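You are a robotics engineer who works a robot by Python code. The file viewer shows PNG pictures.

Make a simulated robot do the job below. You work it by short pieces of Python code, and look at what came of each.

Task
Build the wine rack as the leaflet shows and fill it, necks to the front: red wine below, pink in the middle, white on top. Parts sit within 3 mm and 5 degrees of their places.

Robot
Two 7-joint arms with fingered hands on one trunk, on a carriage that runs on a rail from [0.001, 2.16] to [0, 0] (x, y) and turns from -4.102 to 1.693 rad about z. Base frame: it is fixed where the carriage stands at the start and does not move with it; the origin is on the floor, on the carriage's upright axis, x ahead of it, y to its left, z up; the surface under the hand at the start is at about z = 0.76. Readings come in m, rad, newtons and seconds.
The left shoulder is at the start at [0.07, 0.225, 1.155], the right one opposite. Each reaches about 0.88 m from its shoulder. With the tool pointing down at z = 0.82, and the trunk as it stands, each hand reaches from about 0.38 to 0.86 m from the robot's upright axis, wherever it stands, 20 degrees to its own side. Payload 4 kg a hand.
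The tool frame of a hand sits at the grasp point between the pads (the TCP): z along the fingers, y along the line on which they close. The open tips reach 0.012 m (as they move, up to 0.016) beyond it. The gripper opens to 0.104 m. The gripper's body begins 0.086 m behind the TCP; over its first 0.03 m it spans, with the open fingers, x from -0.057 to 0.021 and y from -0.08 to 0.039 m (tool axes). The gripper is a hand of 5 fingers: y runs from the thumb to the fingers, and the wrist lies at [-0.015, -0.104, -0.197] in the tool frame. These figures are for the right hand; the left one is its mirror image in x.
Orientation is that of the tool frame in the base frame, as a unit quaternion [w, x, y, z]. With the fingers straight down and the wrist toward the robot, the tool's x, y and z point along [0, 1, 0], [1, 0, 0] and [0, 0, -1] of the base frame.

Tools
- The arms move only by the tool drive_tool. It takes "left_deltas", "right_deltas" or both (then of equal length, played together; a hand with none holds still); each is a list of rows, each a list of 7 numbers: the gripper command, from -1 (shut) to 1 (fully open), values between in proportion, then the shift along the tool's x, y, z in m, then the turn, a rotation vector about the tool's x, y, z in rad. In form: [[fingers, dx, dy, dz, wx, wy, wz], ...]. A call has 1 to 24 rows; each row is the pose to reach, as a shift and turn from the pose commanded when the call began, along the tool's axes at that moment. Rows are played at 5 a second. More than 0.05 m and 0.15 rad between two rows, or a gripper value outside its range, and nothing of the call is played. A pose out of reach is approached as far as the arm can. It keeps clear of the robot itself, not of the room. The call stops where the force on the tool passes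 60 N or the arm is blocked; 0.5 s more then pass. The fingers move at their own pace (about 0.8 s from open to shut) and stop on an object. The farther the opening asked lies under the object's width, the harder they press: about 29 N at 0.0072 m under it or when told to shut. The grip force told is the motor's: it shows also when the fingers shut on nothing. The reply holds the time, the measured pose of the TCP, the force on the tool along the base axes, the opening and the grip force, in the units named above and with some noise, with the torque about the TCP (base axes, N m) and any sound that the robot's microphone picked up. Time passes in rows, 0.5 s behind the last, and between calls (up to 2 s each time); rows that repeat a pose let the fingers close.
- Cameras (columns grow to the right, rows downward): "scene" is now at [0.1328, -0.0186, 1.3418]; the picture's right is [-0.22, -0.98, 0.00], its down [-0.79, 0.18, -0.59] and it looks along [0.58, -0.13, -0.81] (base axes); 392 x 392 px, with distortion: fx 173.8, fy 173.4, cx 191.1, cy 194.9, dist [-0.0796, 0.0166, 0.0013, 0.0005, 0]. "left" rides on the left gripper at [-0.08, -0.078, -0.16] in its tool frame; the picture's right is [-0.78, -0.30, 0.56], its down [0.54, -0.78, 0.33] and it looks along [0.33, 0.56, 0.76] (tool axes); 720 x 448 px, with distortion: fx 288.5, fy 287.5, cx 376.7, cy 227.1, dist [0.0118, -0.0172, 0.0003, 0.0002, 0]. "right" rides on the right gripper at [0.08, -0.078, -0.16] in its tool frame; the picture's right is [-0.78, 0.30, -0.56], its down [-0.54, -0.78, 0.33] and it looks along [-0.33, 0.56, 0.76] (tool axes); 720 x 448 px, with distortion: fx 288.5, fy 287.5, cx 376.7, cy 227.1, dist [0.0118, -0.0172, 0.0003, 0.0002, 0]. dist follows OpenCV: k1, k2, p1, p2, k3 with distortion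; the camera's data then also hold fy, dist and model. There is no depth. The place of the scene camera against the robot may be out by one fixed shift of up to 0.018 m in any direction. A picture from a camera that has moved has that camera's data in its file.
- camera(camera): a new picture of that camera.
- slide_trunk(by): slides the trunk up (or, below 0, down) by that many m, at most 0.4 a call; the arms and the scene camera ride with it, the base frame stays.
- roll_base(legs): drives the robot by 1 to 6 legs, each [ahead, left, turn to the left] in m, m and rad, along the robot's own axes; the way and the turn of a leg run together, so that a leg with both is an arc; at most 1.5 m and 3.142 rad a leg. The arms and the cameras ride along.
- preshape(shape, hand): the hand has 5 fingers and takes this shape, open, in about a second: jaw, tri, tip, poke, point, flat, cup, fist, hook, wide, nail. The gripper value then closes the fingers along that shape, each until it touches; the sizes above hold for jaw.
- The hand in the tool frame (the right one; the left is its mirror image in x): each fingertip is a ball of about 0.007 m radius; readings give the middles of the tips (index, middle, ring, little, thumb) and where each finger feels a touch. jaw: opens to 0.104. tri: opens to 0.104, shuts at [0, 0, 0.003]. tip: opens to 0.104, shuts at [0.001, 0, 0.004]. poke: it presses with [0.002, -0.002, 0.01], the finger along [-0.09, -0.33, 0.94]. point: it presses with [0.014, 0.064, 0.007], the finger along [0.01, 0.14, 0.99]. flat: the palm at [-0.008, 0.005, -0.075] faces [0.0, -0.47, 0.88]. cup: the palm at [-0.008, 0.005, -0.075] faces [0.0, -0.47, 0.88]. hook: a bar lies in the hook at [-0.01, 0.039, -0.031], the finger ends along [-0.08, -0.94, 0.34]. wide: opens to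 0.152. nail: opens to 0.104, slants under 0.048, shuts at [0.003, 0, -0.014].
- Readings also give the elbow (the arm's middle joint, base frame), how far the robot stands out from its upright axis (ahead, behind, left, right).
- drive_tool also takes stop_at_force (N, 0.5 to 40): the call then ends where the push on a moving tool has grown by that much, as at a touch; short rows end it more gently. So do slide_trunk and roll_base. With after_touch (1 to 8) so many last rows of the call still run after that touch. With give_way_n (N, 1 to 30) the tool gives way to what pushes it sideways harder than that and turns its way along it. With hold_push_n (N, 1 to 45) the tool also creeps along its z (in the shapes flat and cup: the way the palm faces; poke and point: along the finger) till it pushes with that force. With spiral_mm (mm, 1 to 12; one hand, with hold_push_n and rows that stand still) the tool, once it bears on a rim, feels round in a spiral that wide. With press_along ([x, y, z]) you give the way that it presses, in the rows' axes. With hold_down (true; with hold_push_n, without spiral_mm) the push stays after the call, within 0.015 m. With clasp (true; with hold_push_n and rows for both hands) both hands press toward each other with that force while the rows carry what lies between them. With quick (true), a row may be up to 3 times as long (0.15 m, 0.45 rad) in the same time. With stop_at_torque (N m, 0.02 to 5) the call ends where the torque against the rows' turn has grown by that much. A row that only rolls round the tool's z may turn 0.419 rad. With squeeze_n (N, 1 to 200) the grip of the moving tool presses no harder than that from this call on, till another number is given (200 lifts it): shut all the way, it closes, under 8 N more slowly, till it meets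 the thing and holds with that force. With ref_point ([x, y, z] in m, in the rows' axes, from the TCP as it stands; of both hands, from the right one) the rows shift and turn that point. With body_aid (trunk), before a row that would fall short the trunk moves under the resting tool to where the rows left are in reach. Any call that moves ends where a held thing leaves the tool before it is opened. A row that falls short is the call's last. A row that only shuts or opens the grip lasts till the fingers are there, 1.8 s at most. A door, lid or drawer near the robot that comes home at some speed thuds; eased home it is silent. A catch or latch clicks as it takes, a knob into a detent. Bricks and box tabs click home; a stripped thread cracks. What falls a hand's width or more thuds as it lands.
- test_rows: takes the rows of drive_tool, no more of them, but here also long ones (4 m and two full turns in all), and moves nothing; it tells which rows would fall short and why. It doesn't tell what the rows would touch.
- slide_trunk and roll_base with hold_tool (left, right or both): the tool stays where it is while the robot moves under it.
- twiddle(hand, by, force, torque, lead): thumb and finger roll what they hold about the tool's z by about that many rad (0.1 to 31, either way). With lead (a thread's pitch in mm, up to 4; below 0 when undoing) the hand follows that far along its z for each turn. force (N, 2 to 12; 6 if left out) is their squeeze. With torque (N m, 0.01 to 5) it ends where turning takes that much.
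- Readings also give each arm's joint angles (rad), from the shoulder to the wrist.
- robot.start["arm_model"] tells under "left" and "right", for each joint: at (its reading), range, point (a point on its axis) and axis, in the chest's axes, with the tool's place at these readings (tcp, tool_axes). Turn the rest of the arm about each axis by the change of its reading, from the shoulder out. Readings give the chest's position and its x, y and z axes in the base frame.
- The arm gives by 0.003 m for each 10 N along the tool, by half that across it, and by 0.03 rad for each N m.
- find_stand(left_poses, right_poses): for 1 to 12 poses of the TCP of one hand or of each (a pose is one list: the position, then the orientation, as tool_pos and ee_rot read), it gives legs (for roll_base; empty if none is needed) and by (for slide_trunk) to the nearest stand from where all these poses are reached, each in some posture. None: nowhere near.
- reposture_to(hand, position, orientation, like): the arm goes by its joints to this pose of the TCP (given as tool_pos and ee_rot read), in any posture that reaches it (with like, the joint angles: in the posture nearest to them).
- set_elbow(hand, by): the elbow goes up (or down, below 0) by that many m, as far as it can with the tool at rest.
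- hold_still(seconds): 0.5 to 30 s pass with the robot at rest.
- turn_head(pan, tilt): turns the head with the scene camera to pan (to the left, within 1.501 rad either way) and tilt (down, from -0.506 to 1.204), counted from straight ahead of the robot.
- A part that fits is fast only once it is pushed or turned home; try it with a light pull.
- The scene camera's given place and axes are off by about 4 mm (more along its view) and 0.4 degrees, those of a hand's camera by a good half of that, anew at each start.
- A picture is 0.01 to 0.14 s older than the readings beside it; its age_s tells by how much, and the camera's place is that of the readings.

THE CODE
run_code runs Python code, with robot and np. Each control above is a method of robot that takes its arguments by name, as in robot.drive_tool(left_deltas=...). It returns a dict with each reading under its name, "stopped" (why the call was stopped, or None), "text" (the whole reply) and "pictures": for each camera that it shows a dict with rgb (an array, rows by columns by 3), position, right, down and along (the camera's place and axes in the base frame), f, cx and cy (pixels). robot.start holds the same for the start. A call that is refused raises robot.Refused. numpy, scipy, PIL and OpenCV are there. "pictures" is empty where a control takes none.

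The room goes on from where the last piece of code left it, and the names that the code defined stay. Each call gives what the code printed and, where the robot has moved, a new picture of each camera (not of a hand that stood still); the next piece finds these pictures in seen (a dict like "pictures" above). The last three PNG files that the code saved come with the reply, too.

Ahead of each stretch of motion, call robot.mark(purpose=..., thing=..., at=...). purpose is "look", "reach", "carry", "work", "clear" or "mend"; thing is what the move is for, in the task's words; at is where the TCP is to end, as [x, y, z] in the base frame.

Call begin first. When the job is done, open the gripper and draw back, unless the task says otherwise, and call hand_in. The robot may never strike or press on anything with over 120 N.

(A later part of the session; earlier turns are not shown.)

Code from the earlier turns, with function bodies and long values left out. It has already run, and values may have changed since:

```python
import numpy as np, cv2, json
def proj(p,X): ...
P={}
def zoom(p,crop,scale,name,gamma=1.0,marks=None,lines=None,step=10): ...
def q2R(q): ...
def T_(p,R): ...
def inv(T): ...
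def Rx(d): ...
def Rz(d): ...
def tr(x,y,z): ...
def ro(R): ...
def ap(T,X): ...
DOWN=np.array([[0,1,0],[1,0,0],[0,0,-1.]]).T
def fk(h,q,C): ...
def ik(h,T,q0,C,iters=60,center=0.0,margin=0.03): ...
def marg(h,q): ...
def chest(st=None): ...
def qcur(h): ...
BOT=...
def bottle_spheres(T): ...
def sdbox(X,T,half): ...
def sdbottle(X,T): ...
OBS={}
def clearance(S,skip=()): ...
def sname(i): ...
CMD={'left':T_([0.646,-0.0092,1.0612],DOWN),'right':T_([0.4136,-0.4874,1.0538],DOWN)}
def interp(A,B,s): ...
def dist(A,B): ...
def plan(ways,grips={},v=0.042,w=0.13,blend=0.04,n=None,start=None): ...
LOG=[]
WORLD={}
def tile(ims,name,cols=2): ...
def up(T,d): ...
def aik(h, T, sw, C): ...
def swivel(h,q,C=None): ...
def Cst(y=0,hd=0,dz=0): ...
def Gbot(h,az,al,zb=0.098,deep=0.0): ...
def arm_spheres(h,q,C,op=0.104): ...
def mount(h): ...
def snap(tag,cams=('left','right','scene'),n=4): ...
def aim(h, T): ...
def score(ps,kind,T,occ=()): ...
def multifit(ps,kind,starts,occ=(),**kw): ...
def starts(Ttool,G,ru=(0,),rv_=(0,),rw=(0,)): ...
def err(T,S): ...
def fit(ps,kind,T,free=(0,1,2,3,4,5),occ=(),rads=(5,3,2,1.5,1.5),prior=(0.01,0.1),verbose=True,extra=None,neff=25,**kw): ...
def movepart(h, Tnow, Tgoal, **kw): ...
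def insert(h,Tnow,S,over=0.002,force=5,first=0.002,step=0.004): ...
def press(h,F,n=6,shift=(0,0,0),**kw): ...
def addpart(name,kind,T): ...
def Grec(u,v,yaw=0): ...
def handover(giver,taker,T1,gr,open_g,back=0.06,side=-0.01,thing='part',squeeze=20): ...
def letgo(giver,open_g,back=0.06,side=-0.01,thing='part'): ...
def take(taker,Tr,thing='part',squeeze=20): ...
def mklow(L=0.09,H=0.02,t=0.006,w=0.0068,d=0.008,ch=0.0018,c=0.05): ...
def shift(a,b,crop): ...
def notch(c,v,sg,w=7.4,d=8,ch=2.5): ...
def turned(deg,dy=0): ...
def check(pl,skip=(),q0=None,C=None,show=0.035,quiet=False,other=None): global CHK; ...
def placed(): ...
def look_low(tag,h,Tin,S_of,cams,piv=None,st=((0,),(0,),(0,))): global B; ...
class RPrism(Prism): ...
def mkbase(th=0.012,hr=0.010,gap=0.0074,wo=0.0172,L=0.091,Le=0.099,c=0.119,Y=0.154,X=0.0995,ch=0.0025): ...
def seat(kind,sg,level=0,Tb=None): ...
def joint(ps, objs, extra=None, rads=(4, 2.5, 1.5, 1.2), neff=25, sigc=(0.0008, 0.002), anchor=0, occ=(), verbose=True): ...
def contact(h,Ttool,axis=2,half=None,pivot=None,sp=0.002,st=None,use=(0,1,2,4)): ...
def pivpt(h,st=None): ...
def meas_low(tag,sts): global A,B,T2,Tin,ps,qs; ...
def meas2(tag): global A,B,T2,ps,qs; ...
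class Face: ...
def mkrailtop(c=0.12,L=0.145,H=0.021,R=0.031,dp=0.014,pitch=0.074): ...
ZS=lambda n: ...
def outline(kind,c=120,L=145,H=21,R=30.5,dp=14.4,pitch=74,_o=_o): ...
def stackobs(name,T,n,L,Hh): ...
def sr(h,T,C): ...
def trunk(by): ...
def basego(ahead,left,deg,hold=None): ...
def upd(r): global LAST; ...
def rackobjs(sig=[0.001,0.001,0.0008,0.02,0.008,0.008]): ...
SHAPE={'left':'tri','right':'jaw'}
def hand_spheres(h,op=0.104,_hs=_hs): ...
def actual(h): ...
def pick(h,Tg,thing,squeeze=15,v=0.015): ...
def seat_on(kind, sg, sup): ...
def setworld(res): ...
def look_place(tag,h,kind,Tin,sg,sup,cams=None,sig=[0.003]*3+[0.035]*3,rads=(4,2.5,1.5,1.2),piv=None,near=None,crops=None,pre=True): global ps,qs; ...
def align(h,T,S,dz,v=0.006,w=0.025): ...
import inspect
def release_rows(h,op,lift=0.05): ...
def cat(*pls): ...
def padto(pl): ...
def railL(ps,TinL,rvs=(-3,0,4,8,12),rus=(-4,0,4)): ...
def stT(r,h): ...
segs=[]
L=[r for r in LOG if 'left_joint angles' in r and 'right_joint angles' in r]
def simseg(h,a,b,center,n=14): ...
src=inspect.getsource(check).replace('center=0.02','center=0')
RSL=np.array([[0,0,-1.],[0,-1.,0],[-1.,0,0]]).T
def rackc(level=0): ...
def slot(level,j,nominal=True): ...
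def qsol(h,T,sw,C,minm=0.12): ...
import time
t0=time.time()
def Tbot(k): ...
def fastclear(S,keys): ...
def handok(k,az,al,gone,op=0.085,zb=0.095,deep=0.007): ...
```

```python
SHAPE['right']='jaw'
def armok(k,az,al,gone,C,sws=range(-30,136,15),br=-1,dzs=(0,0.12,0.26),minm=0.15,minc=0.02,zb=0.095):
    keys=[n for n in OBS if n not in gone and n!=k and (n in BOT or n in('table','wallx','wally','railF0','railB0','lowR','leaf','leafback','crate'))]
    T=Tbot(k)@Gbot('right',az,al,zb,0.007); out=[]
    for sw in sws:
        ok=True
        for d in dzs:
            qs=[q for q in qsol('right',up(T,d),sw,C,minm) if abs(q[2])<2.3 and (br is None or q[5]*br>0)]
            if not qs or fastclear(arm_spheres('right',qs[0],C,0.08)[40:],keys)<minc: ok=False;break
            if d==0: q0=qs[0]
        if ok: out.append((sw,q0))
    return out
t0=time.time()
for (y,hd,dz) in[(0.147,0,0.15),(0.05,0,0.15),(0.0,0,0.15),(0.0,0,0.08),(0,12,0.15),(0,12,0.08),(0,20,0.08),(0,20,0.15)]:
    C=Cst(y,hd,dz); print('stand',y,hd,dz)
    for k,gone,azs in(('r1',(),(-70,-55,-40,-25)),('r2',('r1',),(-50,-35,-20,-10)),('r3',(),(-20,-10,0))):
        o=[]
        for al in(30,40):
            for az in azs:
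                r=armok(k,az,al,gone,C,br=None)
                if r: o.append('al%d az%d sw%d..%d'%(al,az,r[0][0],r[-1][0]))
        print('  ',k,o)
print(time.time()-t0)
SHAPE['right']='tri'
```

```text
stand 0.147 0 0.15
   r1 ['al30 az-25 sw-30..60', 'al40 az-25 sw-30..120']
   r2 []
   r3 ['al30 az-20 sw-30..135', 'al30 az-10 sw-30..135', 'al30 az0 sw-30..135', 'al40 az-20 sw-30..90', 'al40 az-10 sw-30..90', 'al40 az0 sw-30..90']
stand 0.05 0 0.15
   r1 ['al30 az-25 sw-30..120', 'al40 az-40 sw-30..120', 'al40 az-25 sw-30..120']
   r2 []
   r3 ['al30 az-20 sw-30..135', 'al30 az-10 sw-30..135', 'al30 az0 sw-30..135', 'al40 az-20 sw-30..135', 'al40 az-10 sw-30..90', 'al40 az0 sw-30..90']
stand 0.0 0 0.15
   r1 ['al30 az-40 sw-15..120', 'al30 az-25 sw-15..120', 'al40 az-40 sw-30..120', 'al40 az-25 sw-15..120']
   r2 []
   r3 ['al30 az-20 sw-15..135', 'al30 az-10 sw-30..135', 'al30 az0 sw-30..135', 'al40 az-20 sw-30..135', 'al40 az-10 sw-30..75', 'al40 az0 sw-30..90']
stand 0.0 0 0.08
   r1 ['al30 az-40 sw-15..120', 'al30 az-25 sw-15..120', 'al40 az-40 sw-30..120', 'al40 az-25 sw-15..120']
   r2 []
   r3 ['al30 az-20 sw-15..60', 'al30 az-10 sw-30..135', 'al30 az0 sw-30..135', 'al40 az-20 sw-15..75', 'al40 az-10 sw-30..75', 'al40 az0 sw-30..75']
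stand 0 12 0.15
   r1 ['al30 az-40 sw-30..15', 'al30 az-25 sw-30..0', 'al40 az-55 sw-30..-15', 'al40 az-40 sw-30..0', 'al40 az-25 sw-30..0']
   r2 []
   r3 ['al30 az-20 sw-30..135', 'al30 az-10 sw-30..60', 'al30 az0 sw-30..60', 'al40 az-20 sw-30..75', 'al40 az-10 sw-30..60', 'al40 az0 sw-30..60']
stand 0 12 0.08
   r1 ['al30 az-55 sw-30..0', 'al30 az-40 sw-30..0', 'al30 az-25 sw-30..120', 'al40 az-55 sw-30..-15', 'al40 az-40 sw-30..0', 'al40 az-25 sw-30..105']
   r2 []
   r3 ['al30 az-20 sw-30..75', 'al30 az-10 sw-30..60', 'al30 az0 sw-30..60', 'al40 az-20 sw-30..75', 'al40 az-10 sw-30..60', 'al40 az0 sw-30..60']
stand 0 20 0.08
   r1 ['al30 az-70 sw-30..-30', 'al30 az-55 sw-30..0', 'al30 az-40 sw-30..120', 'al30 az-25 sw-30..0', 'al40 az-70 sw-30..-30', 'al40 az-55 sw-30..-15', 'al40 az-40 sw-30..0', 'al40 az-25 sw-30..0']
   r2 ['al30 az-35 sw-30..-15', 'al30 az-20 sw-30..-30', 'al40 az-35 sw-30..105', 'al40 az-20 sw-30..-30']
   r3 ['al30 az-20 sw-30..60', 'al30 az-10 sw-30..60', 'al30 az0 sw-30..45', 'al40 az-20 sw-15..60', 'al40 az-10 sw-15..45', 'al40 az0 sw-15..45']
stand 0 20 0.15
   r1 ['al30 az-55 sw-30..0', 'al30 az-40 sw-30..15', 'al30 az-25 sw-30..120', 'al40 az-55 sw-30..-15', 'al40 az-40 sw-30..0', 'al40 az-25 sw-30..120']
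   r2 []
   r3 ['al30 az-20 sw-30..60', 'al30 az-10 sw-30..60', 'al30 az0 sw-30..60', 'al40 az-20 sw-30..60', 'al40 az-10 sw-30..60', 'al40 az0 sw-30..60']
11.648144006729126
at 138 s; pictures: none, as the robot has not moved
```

```python
SHAPE['right']='jaw'
def detail(T,C,skip,sws=range(-30,136,15),h='right',op=0.08):
    for sw in sws:
        qs=aik(h,T,sw,C); s=''
        for q in qs:
            if q[5]>0 and len(qs)>1: continue
            cl=clearance(arm_spheres(h,q,C,op)[35:],skip); k=min(cl,key=lambda k:cl[k][0])
            s+=' q %s m %.2f %s %.3f %s |'%(q.round(2),marg(h,q).min(),k,cl[k][0],sname(cl[k][1]+35))
        print('  sw',sw,s)
C=Cst(0,20,0.08)
detail(Tbot('r2')@Gbot('right',-35,40,0.095,0.007),C,('r1','r2'))
print(); detail(up(Tbot('r2')@Gbot('right',-35,40,0.095,0.007),0.2),C,('r1','r2'))
print(); detail(Tbot('r1')@Gbot('right',-40,30,0.095,0.007),C,('r1',))
SHAPE['right']='tri'
```

```text
sw -30  q [ 0.97  0.49  0.87  0.27 -1.61 -0.95  2.66] m 0.23 w1 0.045 upper |
  sw -15  q [ 0.94  0.52  0.63  0.27 -1.35 -0.98  2.66] m 0.23 w1 0.040 upper |
  sw 0  q [ 0.92  0.55  0.38  0.27 -1.1  -1.02  2.68] m 0.23 w1 0.036 upper |
  sw 15  q [ 0.91  0.58  0.12  0.27 -0.85 -1.05  2.7 ] m 0.23 w1 0.034 upper |
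  sw 30  q [ 0.91  0.61 -0.14  0.27 -0.61 -1.07  2.73] m 0.23 w1 0.033 upper |
  sw 45  q [ 0.92  0.65 -0.41  0.27 -0.37 -1.09  2.77] m 0.23 w1 0.035 upper |
  sw 60  q [ 0.95  0.68 -0.68  0.27 -0.13 -1.1   2.81] m 0.20 w1 0.038 upper |
  sw 75  q [ 0.98  0.7  -0.96  0.27  0.12 -1.1   2.85] m 0.16 w1 0.043 upper |
  sw 90  q [ 1.02  0.71 -1.24  0.27  0.36 -1.09  2.88] m 0.12 p1 0.048 fore |
  sw 105  q [ 1.06  0.72 -1.53  0.27  0.6  -1.07  2.92] m 0.08 p1 0.051 fore |
  sw 120  q [ 1.1   0.72 -1.82  0.27  0.84 -1.05  2.95] m 0.05 p1 0.053 fore |
  sw 135  q [ 1.15  0.7  -2.11  0.27  1.09 -1.02  2.98] m 0.03 p1 0.057 fore |

  sw -30  q [ 1.04  0.35  0.8   0.93 -1.31 -1.17  1.98] m 0.75 wallx 0.070 cam |
  sw -15  q [ 0.96  0.44  0.59  0.93 -1.1  -1.28  2.03] m 0.72 w1 0.056 upper |
  sw 0  q [ 0.9   0.54  0.39  0.93 -0.88 -1.38  2.09] m 0.62 w1 0.032 upper |
  sw 15  q [ 0.87  0.65  0.17  0.93 -0.66 -1.47  2.18] m 0.54 w1 0.024 upper |
  sw 30  q [ 0.86  0.77 -0.06  0.93 -0.44 -1.53  2.29] m 0.48 w1 0.036 upper |
  sw 45  q [ 0.89  0.88 -0.32  0.93 -0.21 -1.57  2.4 ] m 0.44 w1 0.058 upper |
  sw 60  q [ 0.98  0.98 -0.62  0.93  0.03 -1.58  2.52] m 0.43 wallx 0.070 cam |
  sw 75  q [ 1.13  1.06 -0.99  0.93  0.26 -1.56  2.64] m 0.36 wallx 0.070 cam |
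  sw 90  q [ 1.36  1.1  -1.43  0.93  0.49 -1.52  2.75] m 0.25 wallx 0.070 cam |
  sw 105  q [ 1.61  1.09 -1.88  0.93  0.71 -1.45  2.85] m 0.15 wallx 0.070 cam |
  sw 120  q [ 1.81  1.03 -2.3   0.93  0.93 -1.36  2.94] m 0.06 wallx 0.070 cam |
  sw 135 

  sw -30  q [ 0.56 -0.05  0.85  1.24 -1.52 -1.06  2.54] m 0.35 railB0 0.058 fore |
  sw -15  q [ 0.46  0.06  0.63  1.24 -1.32 -1.22  2.56] m 0.44 railF0 0.052 fore |
  sw 0  q [ 0.38  0.18  0.42  1.24 -1.13 -1.36  2.62] m 0.38 w1 0.047 fore |
  sw 15  q [ 0.33  0.32  0.22  1.24 -0.93 -1.5   2.7 ] m 0.30 w1 0.021 fore |
  sw 30  q [ 0.32  0.47  0.01  1.24 -0.72 -1.61  2.81] m 0.20 w1 -0.002 fore |
  sw 45  q [ 0.33  0.61 -0.22  1.24 -0.5  -1.7   2.93] m 0.07 w1 -0.029 fore |
  sw 60 
  sw 75 
  sw 90  q [ 0.72  0.95 -1.16  1.24  0.22 -1.77 -2.89] m 0.11 w1 0.003 fore |
  sw 105  q [ 0.98  0.98 -1.59  1.24  0.46 -1.71 -2.74] m 0.26 w1 0.035 fore |
  sw 120  q [ 1.23  0.95 -2.01  1.24  0.68 -1.63 -2.61] m 0.38 w1 0.061 fore |
  sw 135  q [ 1.42  0.86 -2.38  1.24  0.89 -1.52 -2.5 ] m 0.19 railB0 0.077 fore |
at 138 s; pictures: none, as the robot has not moved
```

```python
SHAPE['right']='jaw'
BS=bottle_spheres(np.eye(4))
def simpath(h,W,q,C,keys,op=0.08,G=None,v=0.04,w=0.13,blend=0.05,first=0):
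    pl=plan({h:W[1:]},v=v,w=w,blend=blend,start={h:W[0]})[h]; mm=9; worst=(9,'',''); ee=0; sw=[]; dq=0
    for i,(T,_) in enumerate(pl):
        q1,ep,er,_=ik(h,T,q,C,iters=15); dq=max(dq,np.abs(q1-q).max()); q=q1; mm=min(mm,marg(h,q).min()); ee=max(ee,ep,er*0.1)
        S_=arm_spheres(h,q,C,op)
        if G is not None: S_=np.vstack([S_,np.c_[ap(T@inv(G),BS[:,:3]),BS[:,3]]])
        for k in keys:
            o=OBS[k]; d=(sdbox(S_[:,:3],o[1],o[2]) if o[0]=='box' else sdbottle(S_[:,:3],o[1]))-S_[:,3]
            if G is not None and (k=='table' or k.startswith('rail') or k.startswith('low') or k[0]=='s'): d=d[:56]
            if k.startswith('rail') or k.startswith('low') or k[0]=='s': d[:26]+=0.02
            j=d.argmin()
            if d[j]<worst[0]: worst=(round(float(d[j]),3),k,sname(j),i)
    return q,round(float(mm),2),round(float(ee),3),worst,len(pl),round(float(dq),2)
def keysfor(gone): return [n for n in OBS if n not in gone and n not in('desk','crate','RA','RB','TA','TB','base')]
def cycle(k,az,al,roll,lev,j,C,q,gone,lift=0.25,pre=0.19,verbose=False,zb=0.095,mid=None):
    G=Gbot('right',az,al,zb,0.007); T=Tbot(k)@G; Tp=slot(lev,j)@Gbot('right',roll,al,zb,0.007); keys=keysfor(tuple(gone)+(k,))
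    A=fk('right',q,C)[0]; hi=max(A[2,3],T[2,3]+pre)
    W=[A,up(T,pre+0.02),T]
    a=simpath('right',W,q,C,keys,op=0.085)
    z=max(Tp[2,3]+0.10,T[2,3]+lift-0.03)
    b=simpath('right',[T,up(T,lift),up(Tp,z-Tp[2,3]),Tp],a[0],C,keys,op=0.06,G=G)
    c=simpath('right',[Tp,up(Tp,0.2)],b[0],C,keys,op=0.07)
    ok=min(a[1],b[1],c[1]),max(a[2],b[2],c[2]),min(a[3],b[3],c[3])
    if verbose:
        for n,r in zip('abc',(a,b,c)): print('   ',n,r[0].round(2),'sw %.0f'%swivel('right',r[0]),r[1:])
    return ok,c[0],(swivel('right',a[0]),swivel('right',b[0]))
A0=up(CMD['right'],0.2)
q0=qcur('right'); C0=chest()
for s in np.linspace(0,1,6): q0=ik('right',up(CMD['right'],0.2*s),q0,C0)[0]
def moveq(q,C0,C1,hold=True):
    if not hold: return q
    T=fk('right',q,C0)[0]
    for s in np.linspace(0,1,8): q=ik('right',T,q,interp(C0,C1,s))[0]
    return q
t0=time.time()
for st in[(0.147,0,0.15),(0,0,0.15),(0,10,0.15),(0,20,0.08),(0,20,0.15)]:
    C=Cst(*st); q=moveq(q0,C0,C); print(st,q.round(2),round(swivel('right',q)))
    for az in(-20,-30,-40):
        for al in(30,40):
            r=cycle('r1',az,al,35,0,-1,C,q,()); print('   r1',az,al,r[0],np.round(r[2]))
print(time.time()-t0)
SHAPE['right']='tri'
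```

```text
(0.147, 0, 0.15) [ 0.92  1.32 -1.23  2.4   0.62 -1.22  1.25] 89
   r1 -20 30 (0.03, 0.078, (0.012, 'w1', 'wrist', 31)) [ 51. -70.]
   r1 -20 40 (0.03, 0.084, (0.009, 'railF0', 'finger0.2', 31)) [ 78. -51.]
   r1 -30 30 (0.03, 0.078, (0.012, 'w1', 'wrist', 30)) [  2. -70.]
   r1 -30 40 (0.03, 0.084, (0.009, 'railF0', 'finger0.2', 30)) [ 73. -51.]
   r1 -40 30 (0.03, 0.078, (0.012, 'w1', 'wrist', 29)) [-17. -70.]
   r1 -40 40 (0.03, 0.255, (-0.053, 'p1', 'fore', 1)) [68. 58.]
(0, 0, 0.15) [ 0.98  0.77 -1.3   2.37  0.49 -1.7   1.44] 72
   r1 -20 30 (0.03, 0.176, (-0.027, 'w1', 'fore', 21)) [  45. -133.]
   r1 -20 40 (0.03, 0.194, (-0.042, 'w1', 'palm', 30)) [ 65. -27.]
   r1 -30 30 (0.03, 0.174, (-0.009, 'w1', 'wrist', 30)) [  24. -133.]
   r1 -30 40 (0.03, 0.194, (-0.042, 'w1', 'palm', 29)) [ 60. -27.]
   r1 -40 30 (0.03, 0.174, (-0.009, 'w1', 'wrist', 29)) [ -22. -133.]
   r1 -40 40 (0.03, 0.194, (-0.042, 'w1', 'palm', 28)) [ 33. -27.]
(0, 10, 0.15) [ 0.8   0.96 -1.14  2.48  0.46 -1.73  1.48] 73
   r1 -20 30 (0.03, 0.138, (-0.034, 'w1', 'fore', 22)) [  50. -130.]
   r1 -20 40 (0.03, 0.152, (-0.034, 'w1', 'wrist', 31)) [ 71. -57.]
   r1 -30 30 (0.03, 0.136, (-0.018, 'w1', 'fore', 21)) [  37. -130.]
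   r1 -30 40 (0.03, 0.15, (-0.034, 'w1', 'wrist', 30)) [ 61. -57.]
   r1 -40 30 (0.03, 0.135, (0.004, 'w1', 'fore', 22)) [  12. -130.]
   r1 -40 40 (0.03, 0.148, (-0.034, 'w1', 'wrist', 29)) [ 48. -57.]
(0, 20, 0.08) [ 0.65  1.   -0.59  2.48  0.75 -1.98  1.33] 63
   r1 -20 30 (0.03, 0.076, (-0.04, 'w1', 'fore', 22)) [  60. -130.]
   r1 -20 40 (0.03, 0.067, (-0.036, 'w1', 'fore', 22)) [  67. -126.]
   r1 -30 30 (0.03, 0.075, (-0.048, 'w1', 'fore', 1)) [  54. -130.]
   r1 -30 40 (0.03, 0.075, (-0.021, 'w1', 'fore', 23)) [  71. -126.]
   r1 -40 30 (0.03, 0.074, (-0.044, 'w1', 'fore', 1)) [  49. -130.]
   r1 -40 40 (0.03, 0.089, (-0.032, 'w1', 'fore', 24)) [  63. -126.]
(0, 20, 0.15) [ 0.02  0.36 -0.11  2.48  0.01 -1.94  0.61] 22
   r1 -20 30 (0.03, 0.087, (0.018, 'railF0', 'finger0.2', 31)) [  -5. -126.]
   r1 -20 40 (0.03, 0.1, (0.007, 'w1', 'wrist', 29)) [  -0. -122.]
   r1 -30 30 (0.03, 0.087, (0.018, 'railF0', 'finger0.2', 30)) [  -2. -126.]
   r1 -30 40 (0.03, 0.066, (0.014, 'railF0', 'finger0.2', 30)) [   0. -122.]
   r1 -40 30 (0.03, 0.087, (0.018, 'railF0', 'finger0.2', 29)) [  -2. -126.]
   r1 -40 40 (0.03, 0.062, (0.014, 'railF0', 'finger0.2', 29)) [  -1. -122.]
29.795047998428345
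at 138 s; pictures: none, as the robot has not moved
```

```python
SHAPE['right']='jaw'
def detail(T,C,skip,sws=range(-30,136,15),h='right',op=0.08):
    for sw in sws:
        qs=[q for q in aik(h,T,sw,C) if abs(q[2])<2.4]; s=''
        for q in qs: s+=' q %s m %.2f |'%(q.round(2),marg(h,q).min())
        if qs:
            cl=clearance(arm_spheres(h,q,C,op)[35:],skip); k=min(cl,key=lambda k:cl[k][0]); print('  sw',sw,s,k,round(cl[k][0],3),sname(cl[k][1]+35))
for st in[(0,0,0.15),(0,20,0.1)]:
    C=Cst(*st); print(st)
    detail(slot(0,-1)@Gbot('right',35,30,0.095,0.007),C,())
    print(); detail(slot(0,1)@Gbot('right',35,30,0.095,0.007),C,())
    print(); detail(Tbot('r1')@Gbot('right',-30,30,0.095,0.007),C,('r1',))
    print(); detail(Tbot('r3')@Gbot('right',-10,30,0.095,0.007),C,('r3',))
SHAPE['right']='tri'
```

```text
113 wrist
  sw 30  q [ 0.35  0.25 -0.91  1.82  0.16 -1.5  -0.93] m 0.51 | railF0 0.113 wrist
  sw 45  q [ 0.53  0.35 -1.14  1.82  0.29 -1.45 -0.72] m 0.55 | q [ 0.53  0.35 -1.14  1.82 -2.85  1.45  2.42] m 0.01 | w1 0.097 fore
  sw 60  q [ 0.73  0.41 -1.38  1.82  0.41 -1.38 -0.52] m 0.63 | q [ 0.73  0.41 -1.38  1.82 -2.73  1.38  2.62] m 0.13 | w1 0.074 fore
  sw 75  q [ 0.95  0.43 -1.64  1.82  0.52 -1.28 -0.32] m 0.70 | q [ 0.95  0.43 -1.64  1.82 -2.62  1.28  2.82] m 0.18 | w1 0.082 fore
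  sw 90  q [ 1.17  0.39 -1.9   1.82  0.61 -1.17 -0.13] m 0.67 | railF0 0.113 wrist
  sw 105  q [ 1.36  0.3  -2.13  1.82  0.68 -1.04  0.05] m 0.44 | railF0 0.113 wrist
  sw 120  q [ 1.52  0.18 -2.34  1.82  0.72 -0.91  0.25] m 0.23 | q [ 1.52  0.18 -2.34  1.82 -2.42  0.91 -2.89] m 0.11 | railF0 0.113 wrist

  sw -30  q [ 0.66 -0.14  0.54  0.72 -1.71 -0.94  2.87] m 0.13 | q [ 0.66 -0.14  0.54  0.72  1.44  0.94 -0.27] m 0.26 | w1 0.058 fore
  sw -15  q [ 0.62 -0.06  0.29  0.72 -1.46 -1.03  2.87] m 0.13 | q [ 0.62 -0.06  0.29  0.72  1.68  1.03 -0.27] m 0.35 | w1 0.045 fore
  sw 0  q [ 0.61  0.03  0.05  0.72 -1.23 -1.12  2.89] m 0.11 | q [ 0.61  0.03  0.05  0.72  1.91  1.12 -0.25] m 0.43 | w1 0.03 fore
  sw 15  q [ 0.62  0.12 -0.2   0.72 -1.   -1.21  2.94] m 0.06 | q [ 0.62  0.12 -0.2   0.72  2.14  1.21 -0.2 ] m 0.52 | w1 0.016 fore
  sw 30  q [ 0.64  0.2  -0.45  0.72 -0.78 -1.28  3.  ] m 0.00 | q [ 0.64  0.2  -0.45  0.72  2.36  1.28 -0.14] m 0.50 | w1 0.003 fore
  sw 45  q [ 0.69  0.28 -0.71  0.72  2.59  1.34 -0.06] m 0.27 | w1 -0.006 fore
  sw 60  q [ 0.76  0.34 -0.98  0.72  2.82  1.38  0.02] m 0.05 | w1 -0.008 fore
  sw 90  q [ 0.94  0.39 -1.54  0.72  0.13 -1.4  -2.93] m 0.07 | w1 0.009 fore
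  sw 105  q [ 1.04  0.38 -1.82  0.72  0.36 -1.38 -2.84] m 0.16 | q [ 1.04  0.38 -1.82  0.72 -2.79  1.38  0.3 ] m 0.08 | w1 0.023 fore
  sw 120  q [ 1.13  0.35 -2.1   0.72  0.58 -1.33 -2.75] m 0.25 | q [ 1.13  0.35 -2.1   0.72 -2.56  1.33  0.39] m 0.30 | w1 0.037 fore
  sw 135  q [ 1.2   0.29 -2.37  0.72  0.81 -1.27 -2.68] m 0.20 | q [ 1.2   0.29 -2.37  0.72 -2.33  1.27  0.47] m 0.20 | w1 0.051 fore

  sw -30  q [ 0.29 -0.23  1.36  1.65  0.53 -0.54  0.27] m 0.17 | q [ 0.29 -0.23  1.36  1.65 -2.61  0.54 -2.87] m 0.13 | w2 0.052 cam
  sw -15  q [ 0.11 -0.17  1.14  1.65  0.37 -0.45  0.65] m 0.23 | q [ 0.11 -0.17  1.14  1.65 -2.77  0.45 -2.49] m 0.09 | w2 0.052 cam
  sw 0  q [-0.06 -0.07  0.94  1.65  0.11 -0.4   1.12] m 0.33 | w2 0.051 cam
  sw 15  q [-0.19  0.05  0.75  1.65 -0.18 -0.41  1.62] m 0.45 | w2 0.052 cam
  sw 30  q [-0.31  0.2   0.58  1.65 -0.42 -0.47  2.07] m 0.60 | q [-0.31  0.2   0.58  1.65  2.72  0.47 -1.07] m 0.14 | w2 0.051 cam
  sw 45  q [-0.4   0.36  0.42  1.65 -0.56 -0.56  2.42] m 0.58 | q [-0.4   0.36  0.42  1.65  2.58  0.56 -0.72] m 0.28 | w2 0.051 cam
  sw 60  q [-0.47  0.54  0.27  1.65 -0.62 -0.67  2.71] m 0.29 | q [-0.47  0.54  0.27  1.65  2.52  0.67 -0.43] m 0.34 | w2 0.051 cam
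  sw 75  q [-0.52  0.72  0.11  1.65 -0.63 -0.79  2.95] m 0.05 | q [-0.52  0.72  0.11  1.65  2.52  0.79 -0.19] m 0.35 | w2 0.051 cam
  sw 90  q [-0.52  0.91 -0.07  1.65  2.54  0.9   0.02] m 0.32 | w2 0.051 cam
  sw 105  q [-0.46  1.09 -0.31  1.65 -0.54 -1.01 -2.91] m 0.09 | q [-0.46  1.09 -0.31  1.65  2.6   1.01  0.23] m 0.26 | w2 0.051 cam
  sw 120  q [-0.22  1.25 -0.71  1.65 -0.47 -1.11 -2.71] m 0.29 | q [-0.22  1.25 -0.71  1.65  2.67  1.11  0.43] m 0.19 | w2 0.051 cam
  sw 135  q [ 0.4   1.34 -1.5   1.65 -0.38 -1.19 -2.52] m 0.48 | q [ 0.4   1.34 -1.5   1.65  2.76  1.19  0.62] m 0.10 | w2 0.051 cam
(0, 20, 0.1)
  sw -15  q [-0.12 -0.29  0.47  2.3  -0.03 -1.67 -2.09] m 0.11 | w1 0.101 fore
  sw 0  q [-0.21 -0.07  0.33  2.3   0.09 -1.66 -1.84] m 0.22 | w1 0.101 fore
  sw 15  q [-0.27  0.15  0.21  2.3   0.2  -1.63 -1.6 ] m 0.22 | w1 0.101 fore
  sw 30  q [-0.31  0.38  0.1   2.3   0.3  -1.56 -1.36] m 0.22 | q [-0.31  0.38  0.1   2.3  -2.84  1.56  1.78] m 0.02 | w1 0.093 fore
  sw 45  q [-0.32  0.61 -0.02  2.3   0.38 -1.48 -1.13] m 0.22 | q [-0.32  0.61 -0.02  2.3  -2.76  1.48  2.01] m 0.11 | w1 0.079 fore
  sw 60  q [-0.29  0.84 -0.16  2.3   0.45 -1.38 -0.91] m 0.22 | q [-0.29  0.84 -0.16  2.3  -2.69  1.38  2.23] m 0.17 | w1 0.069 fore
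  sw 75  q [-0.19  1.07 -0.36  2.3   0.49 -1.27 -0.68] m 0.22 | q [-0.19  1.07 -0.36  2.3  -2.66  1.27  2.46] m 0.21 | w1 0.064 fore
  sw 90  q [ 0.13  1.26 -0.78  2.3   0.5  -1.16 -0.45] m 0.22 | q [ 0.13  1.26 -0.78  2.3  -2.64  1.16  2.69] m 0.22 | w1 0.067 fore
  sw 105  q [ 0.99  1.34 -1.73  2.3   0.48 -1.04 -0.21] m 0.22 | q [ 0.99  1.34 -1.73  2.3  -2.66  1.04  2.93] m 0.07 | w1 0.076 fore

  sw -15  q [-0.12 -0.2  -0.09  2.18 -0.27 -1.64 -1.59] m 0.20 | railF0 0.113 wrist
  sw 0  q [-0.08  0.02 -0.22  2.18 -0.14 -1.69 -1.36] m 0.32 | railF0 0.113 wrist
  sw 15  q [-0.02  0.23 -0.36  2.18  0.   -1.7  -1.12] m 0.30 | railF0 0.113 wrist
  sw 30  q [ 0.09  0.44 -0.53  2.18  0.14 -1.69 -0.88] m 0.32 | w1 0.1 upper
  sw 45  q [ 0.24  0.62 -0.74  2.18  0.27 -1.64 -0.64] m 0.34 | w1 0.054 upper
  sw 60  q [ 0.47  0.76 -1.02  2.18  0.39 -1.56 -0.42] m 0.34 | q [ 0.47  0.76 -1.02  2.18 -2.75  1.56  2.72] m 0.11 | w1 0.013 upper
  sw 75  q [ 0.77  0.85 -1.37  2.18  0.49 -1.46 -0.2 ] m 0.34 | q [ 0.77  0.85 -1.37  2.18 -2.65  1.46  2.94] m 0.06 | w1 0.034 upper
  sw 90  q [ 1.11  0.85 -1.76  2.18  0.56 -1.34  0.01] m 0.34 | w1 0.088 fore
  sw 105  q [ 1.41  0.76 -2.12  2.18  0.61 -1.21  0.21] m 0.34 | q [ 1.41  0.76 -2.12  2.18 -2.53  1.21 -2.93] m 0.07 | railF0 0.113 wrist
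  sw 120  q [ 1.64  0.62 -2.4   2.18  0.63 -1.07  0.43] m 0.17 | q [ 1.64  0.62 -2.4   2.18 -2.51  1.07 -2.72] m 0.17 | railF0 0.113 wrist

  sw -30  q [ 0.48 -0.09  0.89  1.31 -1.44 -0.85  2.42] m 0.32 | q [ 0.48 -0.09  0.89  1.31  1.71  0.85 -0.72] m 0.32 | railB0 0.057 fore
  sw -15  q [ 0.37  0.02  0.68  1.31 -1.26 -1.01  2.47] m 0.42 | q [ 0.37  0.02  0.68  1.31  1.88  1.01 -0.68] m 0.42 | railB0 0.055 fore
  sw 0  q [ 0.29  0.15  0.48  1.31 -1.09 -1.16  2.54] m 0.47 | q [ 0.29  0.15  0.48  1.31  2.05  1.16 -0.6 ] m 0.55 | w1 0.039 fore
  sw 15  q [ 0.23  0.3   0.28  1.31 -0.91 -1.3   2.63] m 0.37 | q [ 0.23  0.3   0.28  1.31  2.23  1.3  -0.51] m 0.64 | w1 0.015 fore
  sw 30  q [ 0.2   0.45  0.08  1.31 -0.73 -1.42  2.74] m 0.26 | q [ 0.2   0.45  0.08  1.31  2.41  1.42 -0.4 ] m 0.45 | w1 -0.006 fore
  sw 45  q [ 0.21  0.6  -0.14  1.31 -0.54 -1.52  2.88] m 0.13 | q [ 0.21  0.6  -0.14  1.31  2.6   1.52 -0.26] m 0.26 | w1 -0.029 fore
  sw 60  q [ 0.26  0.75 -0.38  1.31  2.8   1.59 -0.12] m 0.06 | w1 -0.043 fore
  sw 90  q [ 0.57  0.99 -1.05  1.31  0.08 -1.63 -2.93] m 0.07 | w1 -0.006 fore
  sw 105  q [ 0.85  1.03 -1.5   1.31  0.3  -1.6  -2.77] m 0.23 | q [ 0.85  1.03 -1.5   1.31 -2.85  1.6   0.37] m 0.02 | w1 0.021 fore
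  sw 120  q [ 1.14  1.01 -1.96  1.31  0.5  -1.54 -2.62] m 0.38 | q [ 1.14  1.01 -1.96  1.31 -2.64  1.54  0.52] m 0.22 | w1 0.048 fore
  sw 135  q [ 1.37  0.92 -2.36  1.31  0.69 -1.45 -2.49] m 0.21 | q [ 1.37  0.92 -2.36  1.31 -2.45  1.45  0.66] m 0.21 | railB0 0.06 fore

  sw -30  q [ 0.39 -0.03  1.92  1.81  0.59 -0.86  0.16] m 0.37 | q [ 0.39 -0.03  1.92  1.81 -2.56  0.86 -2.98] m 0.02 | w2 0.052 cam
  sw -15  q [ 0.2  -0.08  1.74  1.81  0.57 -0.74  0.41] m 0.32 | q [ 0.2  -0.08  1.74  1.81 -2.57  0.74 -2.74] m 0.27 | w2 0.052 cam
  sw 0  q [-0.   -0.1   1.55  1.81  0.5  -0.63  0.69] m 0.30 | q [-0.   -0.1   1.55  1.81 -2.64  0.63 -2.45] m 0.22 | w2 0.052 cam
  sw 15  q [-0.2  -0.08  1.37  1.81  0.36 -0.54  1.04] m 0.33 | q [-0.2  -0.08  1.37  1.81 -2.78  0.54 -2.1 ] m 0.08 | w2 0.052 cam
  sw 30  q [-0.39 -0.02  1.19  1.81  0.15 -0.49  1.46] m 0.38 | w2 0.052 cam
  sw 45  q [-0.57  0.07  1.02  1.81 -0.1  -0.48  1.91] m 0.47 | w2 0.052 cam
  sw 60  q [-0.74  0.19  0.88  1.81 -0.32 -0.53  2.34] m 0.42 | q [-0.74  0.19  0.88  1.81  2.82  0.53 -0.8 ] m 0.04 | w2 0.051 cam
  sw 75  q [-0.89  0.33  0.74  1.81 -0.47 -0.61  2.71] m 0.27 | q [-0.89  0.33  0.74  1.81  2.67  0.61 -0.43] m 0.19 | w2 0.051 cam
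  sw 90  q [-1.02  0.48  0.63  1.81  2.59  0.71 -0.13] m 0.13 | w2 0.051 cam
at 138 s; pictures: none, as the robot has not moved
```

```python
SHAPE['right']='jaw'
def yawof(Ra,Rb):
    D=Rb@Ra.T; return np.degrees(np.arctan2(D[1,0]-D[0,1],D[0,0]+D[1,1]))
def sweep(Ta,Tb,sense=0,n=6,bulge=(0,0,0)):
    d=yawof(Ta[:3,:3],Tb[:3,:3])
    if sense>0 and d<0: d+=360
    if sense<0 and d>0: d-=360
    Tc=T_(Tb[:3,3],Rz(-d)@Tb[:3,:3]); out=[]
    for s in np.linspace(0,1,n+1):
        T=interp(Ta,Tc,s); out.append(T_(T[:3,3]+np.array(bulge)*4*s*(1-s),Rz(d*s)@T[:3,:3]))
    return out
def ways(k,az,al,roll,lev,j,A,s1,s2,lift=0.25,pre=0.2,zb=0.095,zp=None,bulge=(0,0,0)):
    G=Gbot('right',az,al,zb,0.007); T=Tbot(k)@G; Tp=slot(lev,j)@Gbot('right',roll,al,zb,0.007)
    Wa=sweep(A,up(T,pre),s1,bulge=bulge)+[T]
    z=max(Tp[2,3]+0.12,T[2,3]+lift-0.08) if zp is None else zp
    Wb=[T]+sweep(up(T,lift),up(Tp,z-Tp[2,3]),s2,bulge=bulge)+[Tp]
    return G,Wa,Wb,[Tp,up(Tp,0.2)]
def cycle(k,az,al,roll,lev,j,C,q,gone,s1,s2,verbose=False,**kw):
    keys=keysfor(tuple(gone)+(k,)); G,Wa,Wb,Wc=ways(k,az,al,roll,lev,j,fk('right',q,C)[0],s1,s2,**kw)
    a=simpath('right',Wa,q,C,keys,op=0.085); b=simpath('right',Wb,a[0],C,keys,op=0.06,G=G); c=simpath('right',Wc,b[0],C,keys,op=0.07)
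    if verbose:
        for n,r in zip('abc',(a,b,c)): print('   ',n,r[0].round(2),'sw %.0f'%swivel('right',r[0]),r[1:])
    return (min(a[1],b[1],c[1]),max(a[2],b[2],c[2]),min(a[3],b[3],c[3])),c[0],(swivel('right',a[0]),swivel('right',b[0]))
C=chest()
for s1,s2 in((-1,1),(1,-1)):
    for az,al in((-10,30),(-10,40),(0,30)):
        print('r3',s1,s2,az,al); r=cycle('r3',az,al,35,0,-1,C,q0,(),s1,s2,verbose=True)
SHAPE['right']='tri'
```

```text
r3 -1 1 -10 30
    a [ 1.91  1.84 -2.54  1.54  0.07 -0.51  2.97] sw 115 (0.03, 0.092, (0.017, 'wally', 'finger0.1', 16), 22, 0.39)
    b [ 1.07  1.17 -1.78  1.92  0.72 -0.73 -0.74] sw 106 (0.03, 0.085, (-0.002, 'w2', 'held', 21), 44, 0.79)
    c [ 1.45  1.37 -1.6   2.21  1.2  -1.12 -0.97] sw 93 (0.3, 0.0, (0.02, 'railF0', 'finger0.1', 0), 7, 0.1)
r3 -1 1 -10 40
    a [ 1.73  1.61 -2.54  1.43  0.27 -0.54  2.97] sw 129 (0.03, 0.057, (0.016, 'wally', 'finger0.1', 20), 21, 0.57)
    b [ 1.11  1.21 -1.91  1.96  0.41 -0.59 -0.58] sw 112 (0.03, 0.053, (-0.002, 'w2', 'held', 21), 44, 0.28)
    c [ 1.56  1.45 -1.79  2.28  1.06 -0.94 -1.02] sw 96 (0.23, 0.0, (0.018, 'railF0', 'finger0.1', 0), 7, 0.13)
r3 -1 1 0 30
    a [ 1.92  1.88 -2.54  1.5  -0.05 -0.34  2.97] sw 115 (0.03, 0.092, (0.015, 'wally', 'finger3.2', 15), 21, 0.25)
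    b [-1.12  2.31  0.2   1.98 -2.49  0.29  2.97] sw 145 (0.03, 0.085, (0.001, 'w2', 'held', 20), 43, 0.35)
    c [-0.57  2.54 -0.04  2.21 -2.    0.22  2.74] sw 152 (0.03, 0.039, (0.046, 'railF0', 'finger0.0', 0), 7, 0.17)
r3 1 -1 -10 30
    a [ 0.05  1.31 -0.97  1.19 -0.56 -0.7  -2.45] sw 131 (0.03, 0.011, (0.017, 'wally', 'finger0.1', 37), 43, 2.01)
    b [-1.12  2.54  0.03  2.   -0.13 -0.31  0.79] sw 161 (0.03, 0.043, (-0.002, 'w2', 'held', 12), 34, 0.99)
    c [-0.57  2.54 -0.04  2.21  1.14 -0.22 -0.39] sw 152 (0.03, 0.031, (0.04, 'railF0', 'finger0.0', 0), 7, 0.33)
r3 1 -1 -10 40
    a [-0.01  1.35 -0.84  1.25 -0.27 -0.62 -2.84] sw 126 (0.03, 0.049, (0.017, 'wally', 'finger0.1', 42), 43, 2.02)
    b [-1.12  2.54 -0.03  2.04 -0.47 -0.46  0.99] sw 165 (0.03, 0.049, (-0.002, 'w2', 'held', 12), 34, 1.04)
    c [-0.56  2.54 -0.14  2.28  0.04 -0.25  0.54] sw 156 (0.03, 0.037, (0.046, 'railF0', 'finger0.0', 0), 7, 0.15)
r3 1 -1 0 30
    a [ 0.32  1.34 -1.4   1.11 -0.86 -0.65 -2.08] sw 144 (0.03, 0.025, (0.015, 'wally', 'finger0.2', 39), 44, 1.71)
    b [-1.12  2.54  0.03  2.   -0.13 -0.31  0.79] sw 161 (0.03, 0.043, (-0.004, 'w2', 'held', 13), 35, 1.01)
    c [-0.57  2.54 -0.04  2.21  1.14 -0.22 -0.39] sw 152 (0.03, 0.031, (0.04, 'railF0', 'finger0.0', 0), 7, 0.33)
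at 138 s; pictures: none, as the robot has not moved
```

```python
def profpts(p,T,prof):
    c=ap(inv(T),p['position']); a=np.arctan2(c[1],c[0]); d=np.hypot(c[0],c[1]); out=[]
    for s in(1,-1):
        out.append(np.array([[r*np.cos(a+s*np.arccos(r/d)),r*np.sin(a+s*np.arccos(r/d)),z] for r,z in prof]))
    return out
def unwrap(p,T,res=0.0004,z0=-0.02,z1=0.26,half=0.05):
    c=ap(inv(T),p['position']); a=np.arctan2(c[1],c[0]); e=np.array([-np.sin(a),np.cos(a),0])
    U,Z=np.meshgrid(np.arange(-half,half,res),np.arange(z1,z0,-res)); X=U[...,None]*e+Z[...,None]*np.array([0,0,1.])
    uv=np.nan_to_num(proj(p,ap(T,X.reshape(-1,3))),nan=-9).reshape(*U.shape,2).astype(np.float32)
    im=cv2.remap(np.clip(p['rgb'],0,255).astype(np.float32),uv[...,0],uv[...,1],cv2.INTER_CUBIC); im=(np.clip(im/255,0,1)**0.7*255).astype(np.uint8).copy()
    for z in np.arange(0,0.251,0.01):
        y=int((z1-z)/res); cv2.line(im,(0,y),(12 if round(z*100)%5 else 25,y),(0,255,255),1)
        if round(z*100)%5==0: cv2.putText(im,str(round(z*1000)),(27,y+4),0,0.4,(0,255,255),1)
    for u in(-0.03,-0.014,0,0.014,0.03):
        x=int((u+half)/res); im[::8,x]=(0,255,0)
    return im
tile([unwrap(P[t],Tbot(k)) for t,k in(('right41','r1'),('right43','r1'),('left41','r1'),('left41','r2'),('left41','w1'),('right37','w1'))],'a.png',cols=6)
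tile([zoom(P['left41'],(400,0,720,160),4,None),],'b.png',cols=1)
```

```text
at 138 s; pictures: a.png, b.png
```

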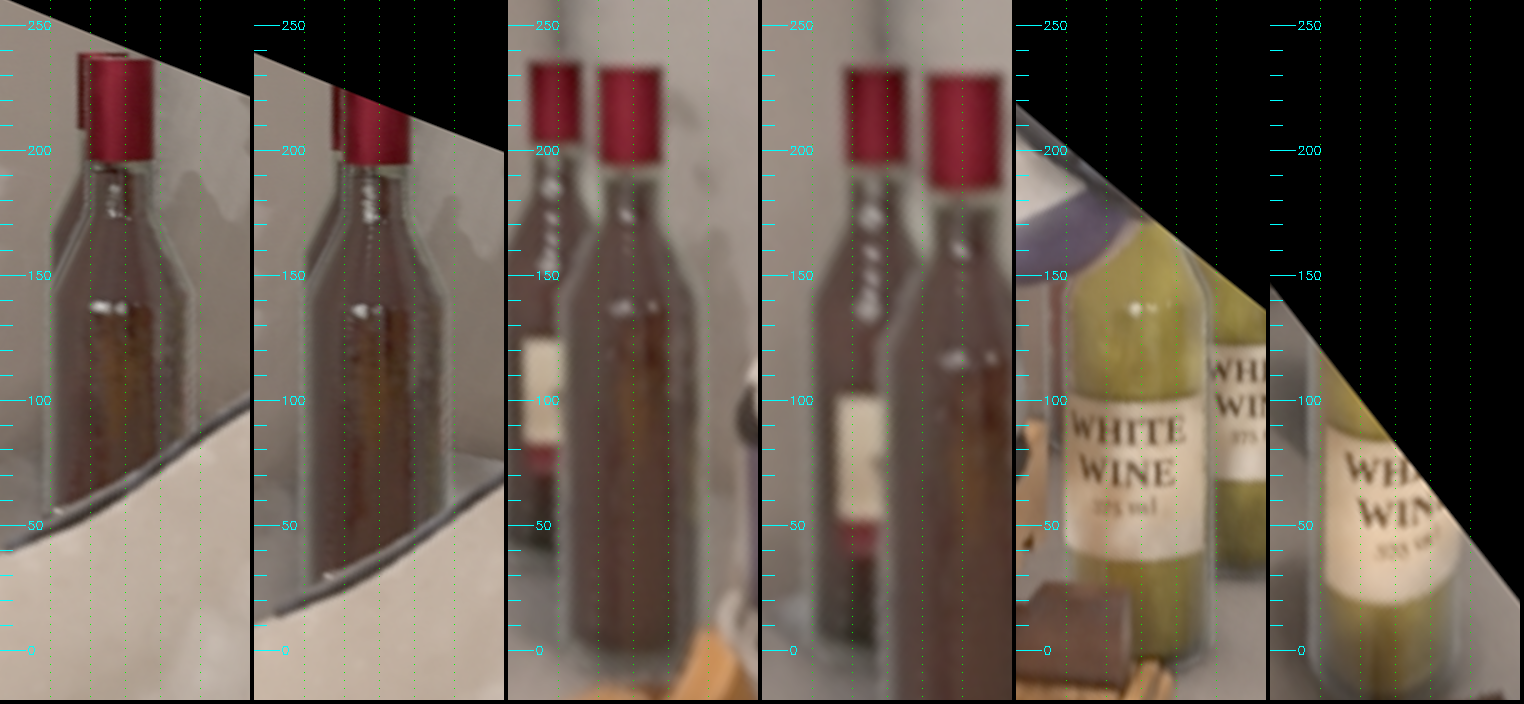

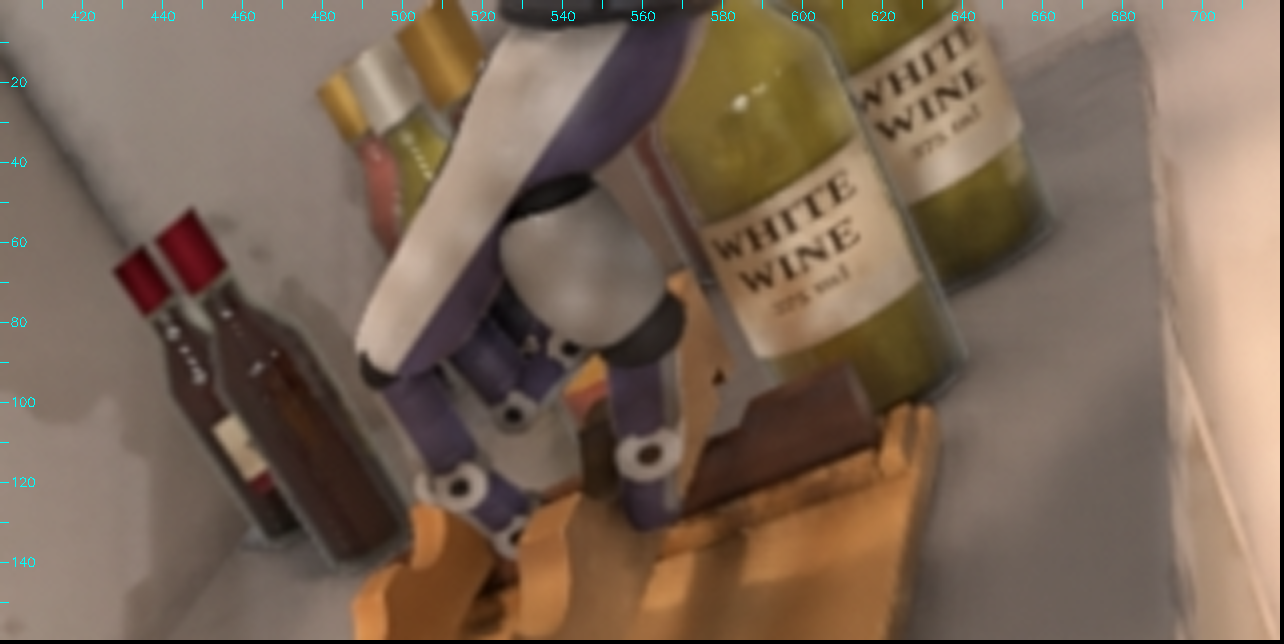

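```python
SHAPE['right']='tri'; SHAPE['left']='jaw'
def Gneck(yaw,lean,zb=0.2135):
    return T_([0,0,zb],Rz(yaw)@Rx(-lean)@DOWN)@tr(0,0,-0.003)
ZB=0.092; AL=15; DEEP=0.005
def GL(az): return Gbot('left',az,AL,ZB,DEEP)
def rightcycle(k,yaw,lean,HB,yawH,C,q,gone,verbose=True):
    keys=keysfor(tuple(gone)+(k,)); G=Gneck(yaw,lean); T=Tbot(k)@G; A=fk('right',q,C)[0]; TH_=HB@ro(Rz(yawH-yaw))@G
    hi=up(T,0.09)
    a=simpath('right',[A,hi,T],q,C,keys,op=0.055)
    b=simpath('right',[T,up(T,0.255),TH_],a[0],C,keys,op=0.03,G=G)
    if verbose:
        for n,r in zip('ab',(a,b)): print('   R',k,n,r[0].round(2),'sw %.0f'%swivel('right',r[0]),r[1:])
    return b[0]
def leftcycle(HB,az,roll,lev,j,C,q,gone,verbose=True):
    keys=[n for n in OBS if n not in gone and n not in('crate','base')]; G=GL(az); T=HB@G; Tp=slot(lev,j)@GL(roll); A=fk('left',q,C)[0]
    a=simpath('left',[A,T@tr(0,0,-0.07),T],q,C,keys,op=0.1)
    b=simpath('left',[T,up(Tp,0.09),Tp],a[0],C,keys,op=0.06,G=G)
    c=simpath('left',[Tp,Tp@tr(0,0,-0.07)],b[0],C,keys,op=0.072)
    if verbose:
        for n,r in zip('abc',(a,b,c)): print('   L',j,n,r[0].round(2),'sw %.0f'%swivel('left',r[0]),r[1:])
    return c[0],a[0]
HB=T_([0.52,-0.12,1.0],np.eye(3))
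for st in[(0,10,0.15)]:
    C=Cst(*st); qr=qcur('right'); ql=qcur('left')
    for s in np.linspace(0,1,6): qr=ik('right',up(CMD['right'],0.3*s),qr,chest())[0]
    gone=()
    for k,yaw,lean,j in(('r1',20,35,-1),('r2',30,45,0),('r3',10,30,1)):
        qr=rightcycle(k,yaw,lean,HB,yaw,C,qr,gone); gone+=(k,)
        ql,qh=leftcycle(HB,-70,45,0,j,C,ql,gone)
        a=arm_spheres('left',qh,C,0.06); b=arm_spheres('right',qr,C,0.03); d=np.linalg.norm(a[:,None,:3]-b[None,:,:3],axis=2)-a[:,None,3]-b[None,:,3]; i,jj=np.unravel_index(d.argmin(),d.shape); print('   arms',round(d.min(),3),sname(i),sname(jj))
SHAPE['left']='tri'
```

```text
   R r1 a [ 0.96  1.24 -1.27  1.57  0.54 -0.82  0.39] sw 94 (0.1, 0.0, (0.09, 'w3', 'thumb.0', 10), 12, 0.13)
   R r1 b [ 1.68  0.74 -1.4   2.23  0.93 -1.98  0.88] sw 87 (0.03, 0.0, (0.079, 'w3', 'held', 0), 17, 0.14)
   L -1 a [ 1.06  0.22 -1.62  1.86 -0.26 -0.93  2.83] sw 72 (0.17, 0.0, (0.087, 'RA', 'thumb.0', 0), 15, 0.12)
   L -1 b [ 1.21 -0.25 -2.54  1.06 -1.56 -0.79  2.97] sw 127 (0.03, 0.008, (0.023, 'railF0', 'thumb.2', 18), 19, 0.14)
   L -1 c [ 1.37 -0.12 -2.52  1.34 -1.54 -0.82  2.93] sw 131 (0.03, 0.006, (0.023, 'railF0', 'thumb.1', 0), 4, 0.1)
   arms 0.049 cam cam
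   R r2 a [ 1.24  1.05 -1.64  0.88  1.   -0.29 -0.24] sw 105 (0.06, 0.0, (0.042, 'wallx', 'finger1.1', 14), 17, 0.18)
   R r2 b [ 1.77  0.75 -1.55  2.31  0.85 -1.91  0.77] sw 93 (0.1, 0.0, (0.051, 'wallx', 'finger1.1', 5), 21, 0.17)
   L 0 a [ 1.05  0.22 -1.6   1.86 -0.26 -0.93  2.82] sw 71 (0.03, 0.002, (0.035, 'railF0', 'thumb.0', 0), 18, 0.19)
   L 0 b [ 1.25 -0.08 -2.54  1.2  -1.66 -0.85  2.97] sw 130 (0.03, 0.028, (0.023, 'railF0', 'thumb.2', 18), 19, 0.46)
   L 0 c [ 1.4   0.06 -2.54  1.44 -1.69 -0.86  2.96] sw 133 (0.03, 0.005, (0.023, 'railF0', 'thumb.1', 0), 4, 0.08)
   arms 0.026 cam cam
   R r3 a [ 1.55  2.12 -2.05  1.95  0.62 -0.48  0.26] sw 108 (0.03, 0.018, (0.037, 'p2', 'finger1.1', 16), 17, 0.17)
   R r3 b [ 1.77  0.72 -1.48  2.17  1.04 -1.98  1.08] sw 91 (0.03, 0.0, (0.022, 'w1', 'held', 13), 21, 0.47)
   L 1 a [ 0.94  0.22 -1.5   1.86 -0.26 -0.9   2.68] sw 64 (0.03, 0.039, (0.035, 'railF0', 'thumb.0', 0), 18, 0.5)
   L 1 b [ 1.28  0.09 -2.54  1.3  -1.77 -0.89  2.97] sw 132 (0.03, 0.051, (0.022, 'railF0', 'thumb.2', 18), 19, 0.42)
   L 1 c [ 1.41  0.25 -2.54  1.52 -1.84 -0.88  2.97] sw 134 (0.03, 0.007, (0.021, 'railF0', 'thumb.1', 0), 4, 0.08)
   arms 0.067 cam cam
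at 138 s; pictures: none, as the robot has not moved
```

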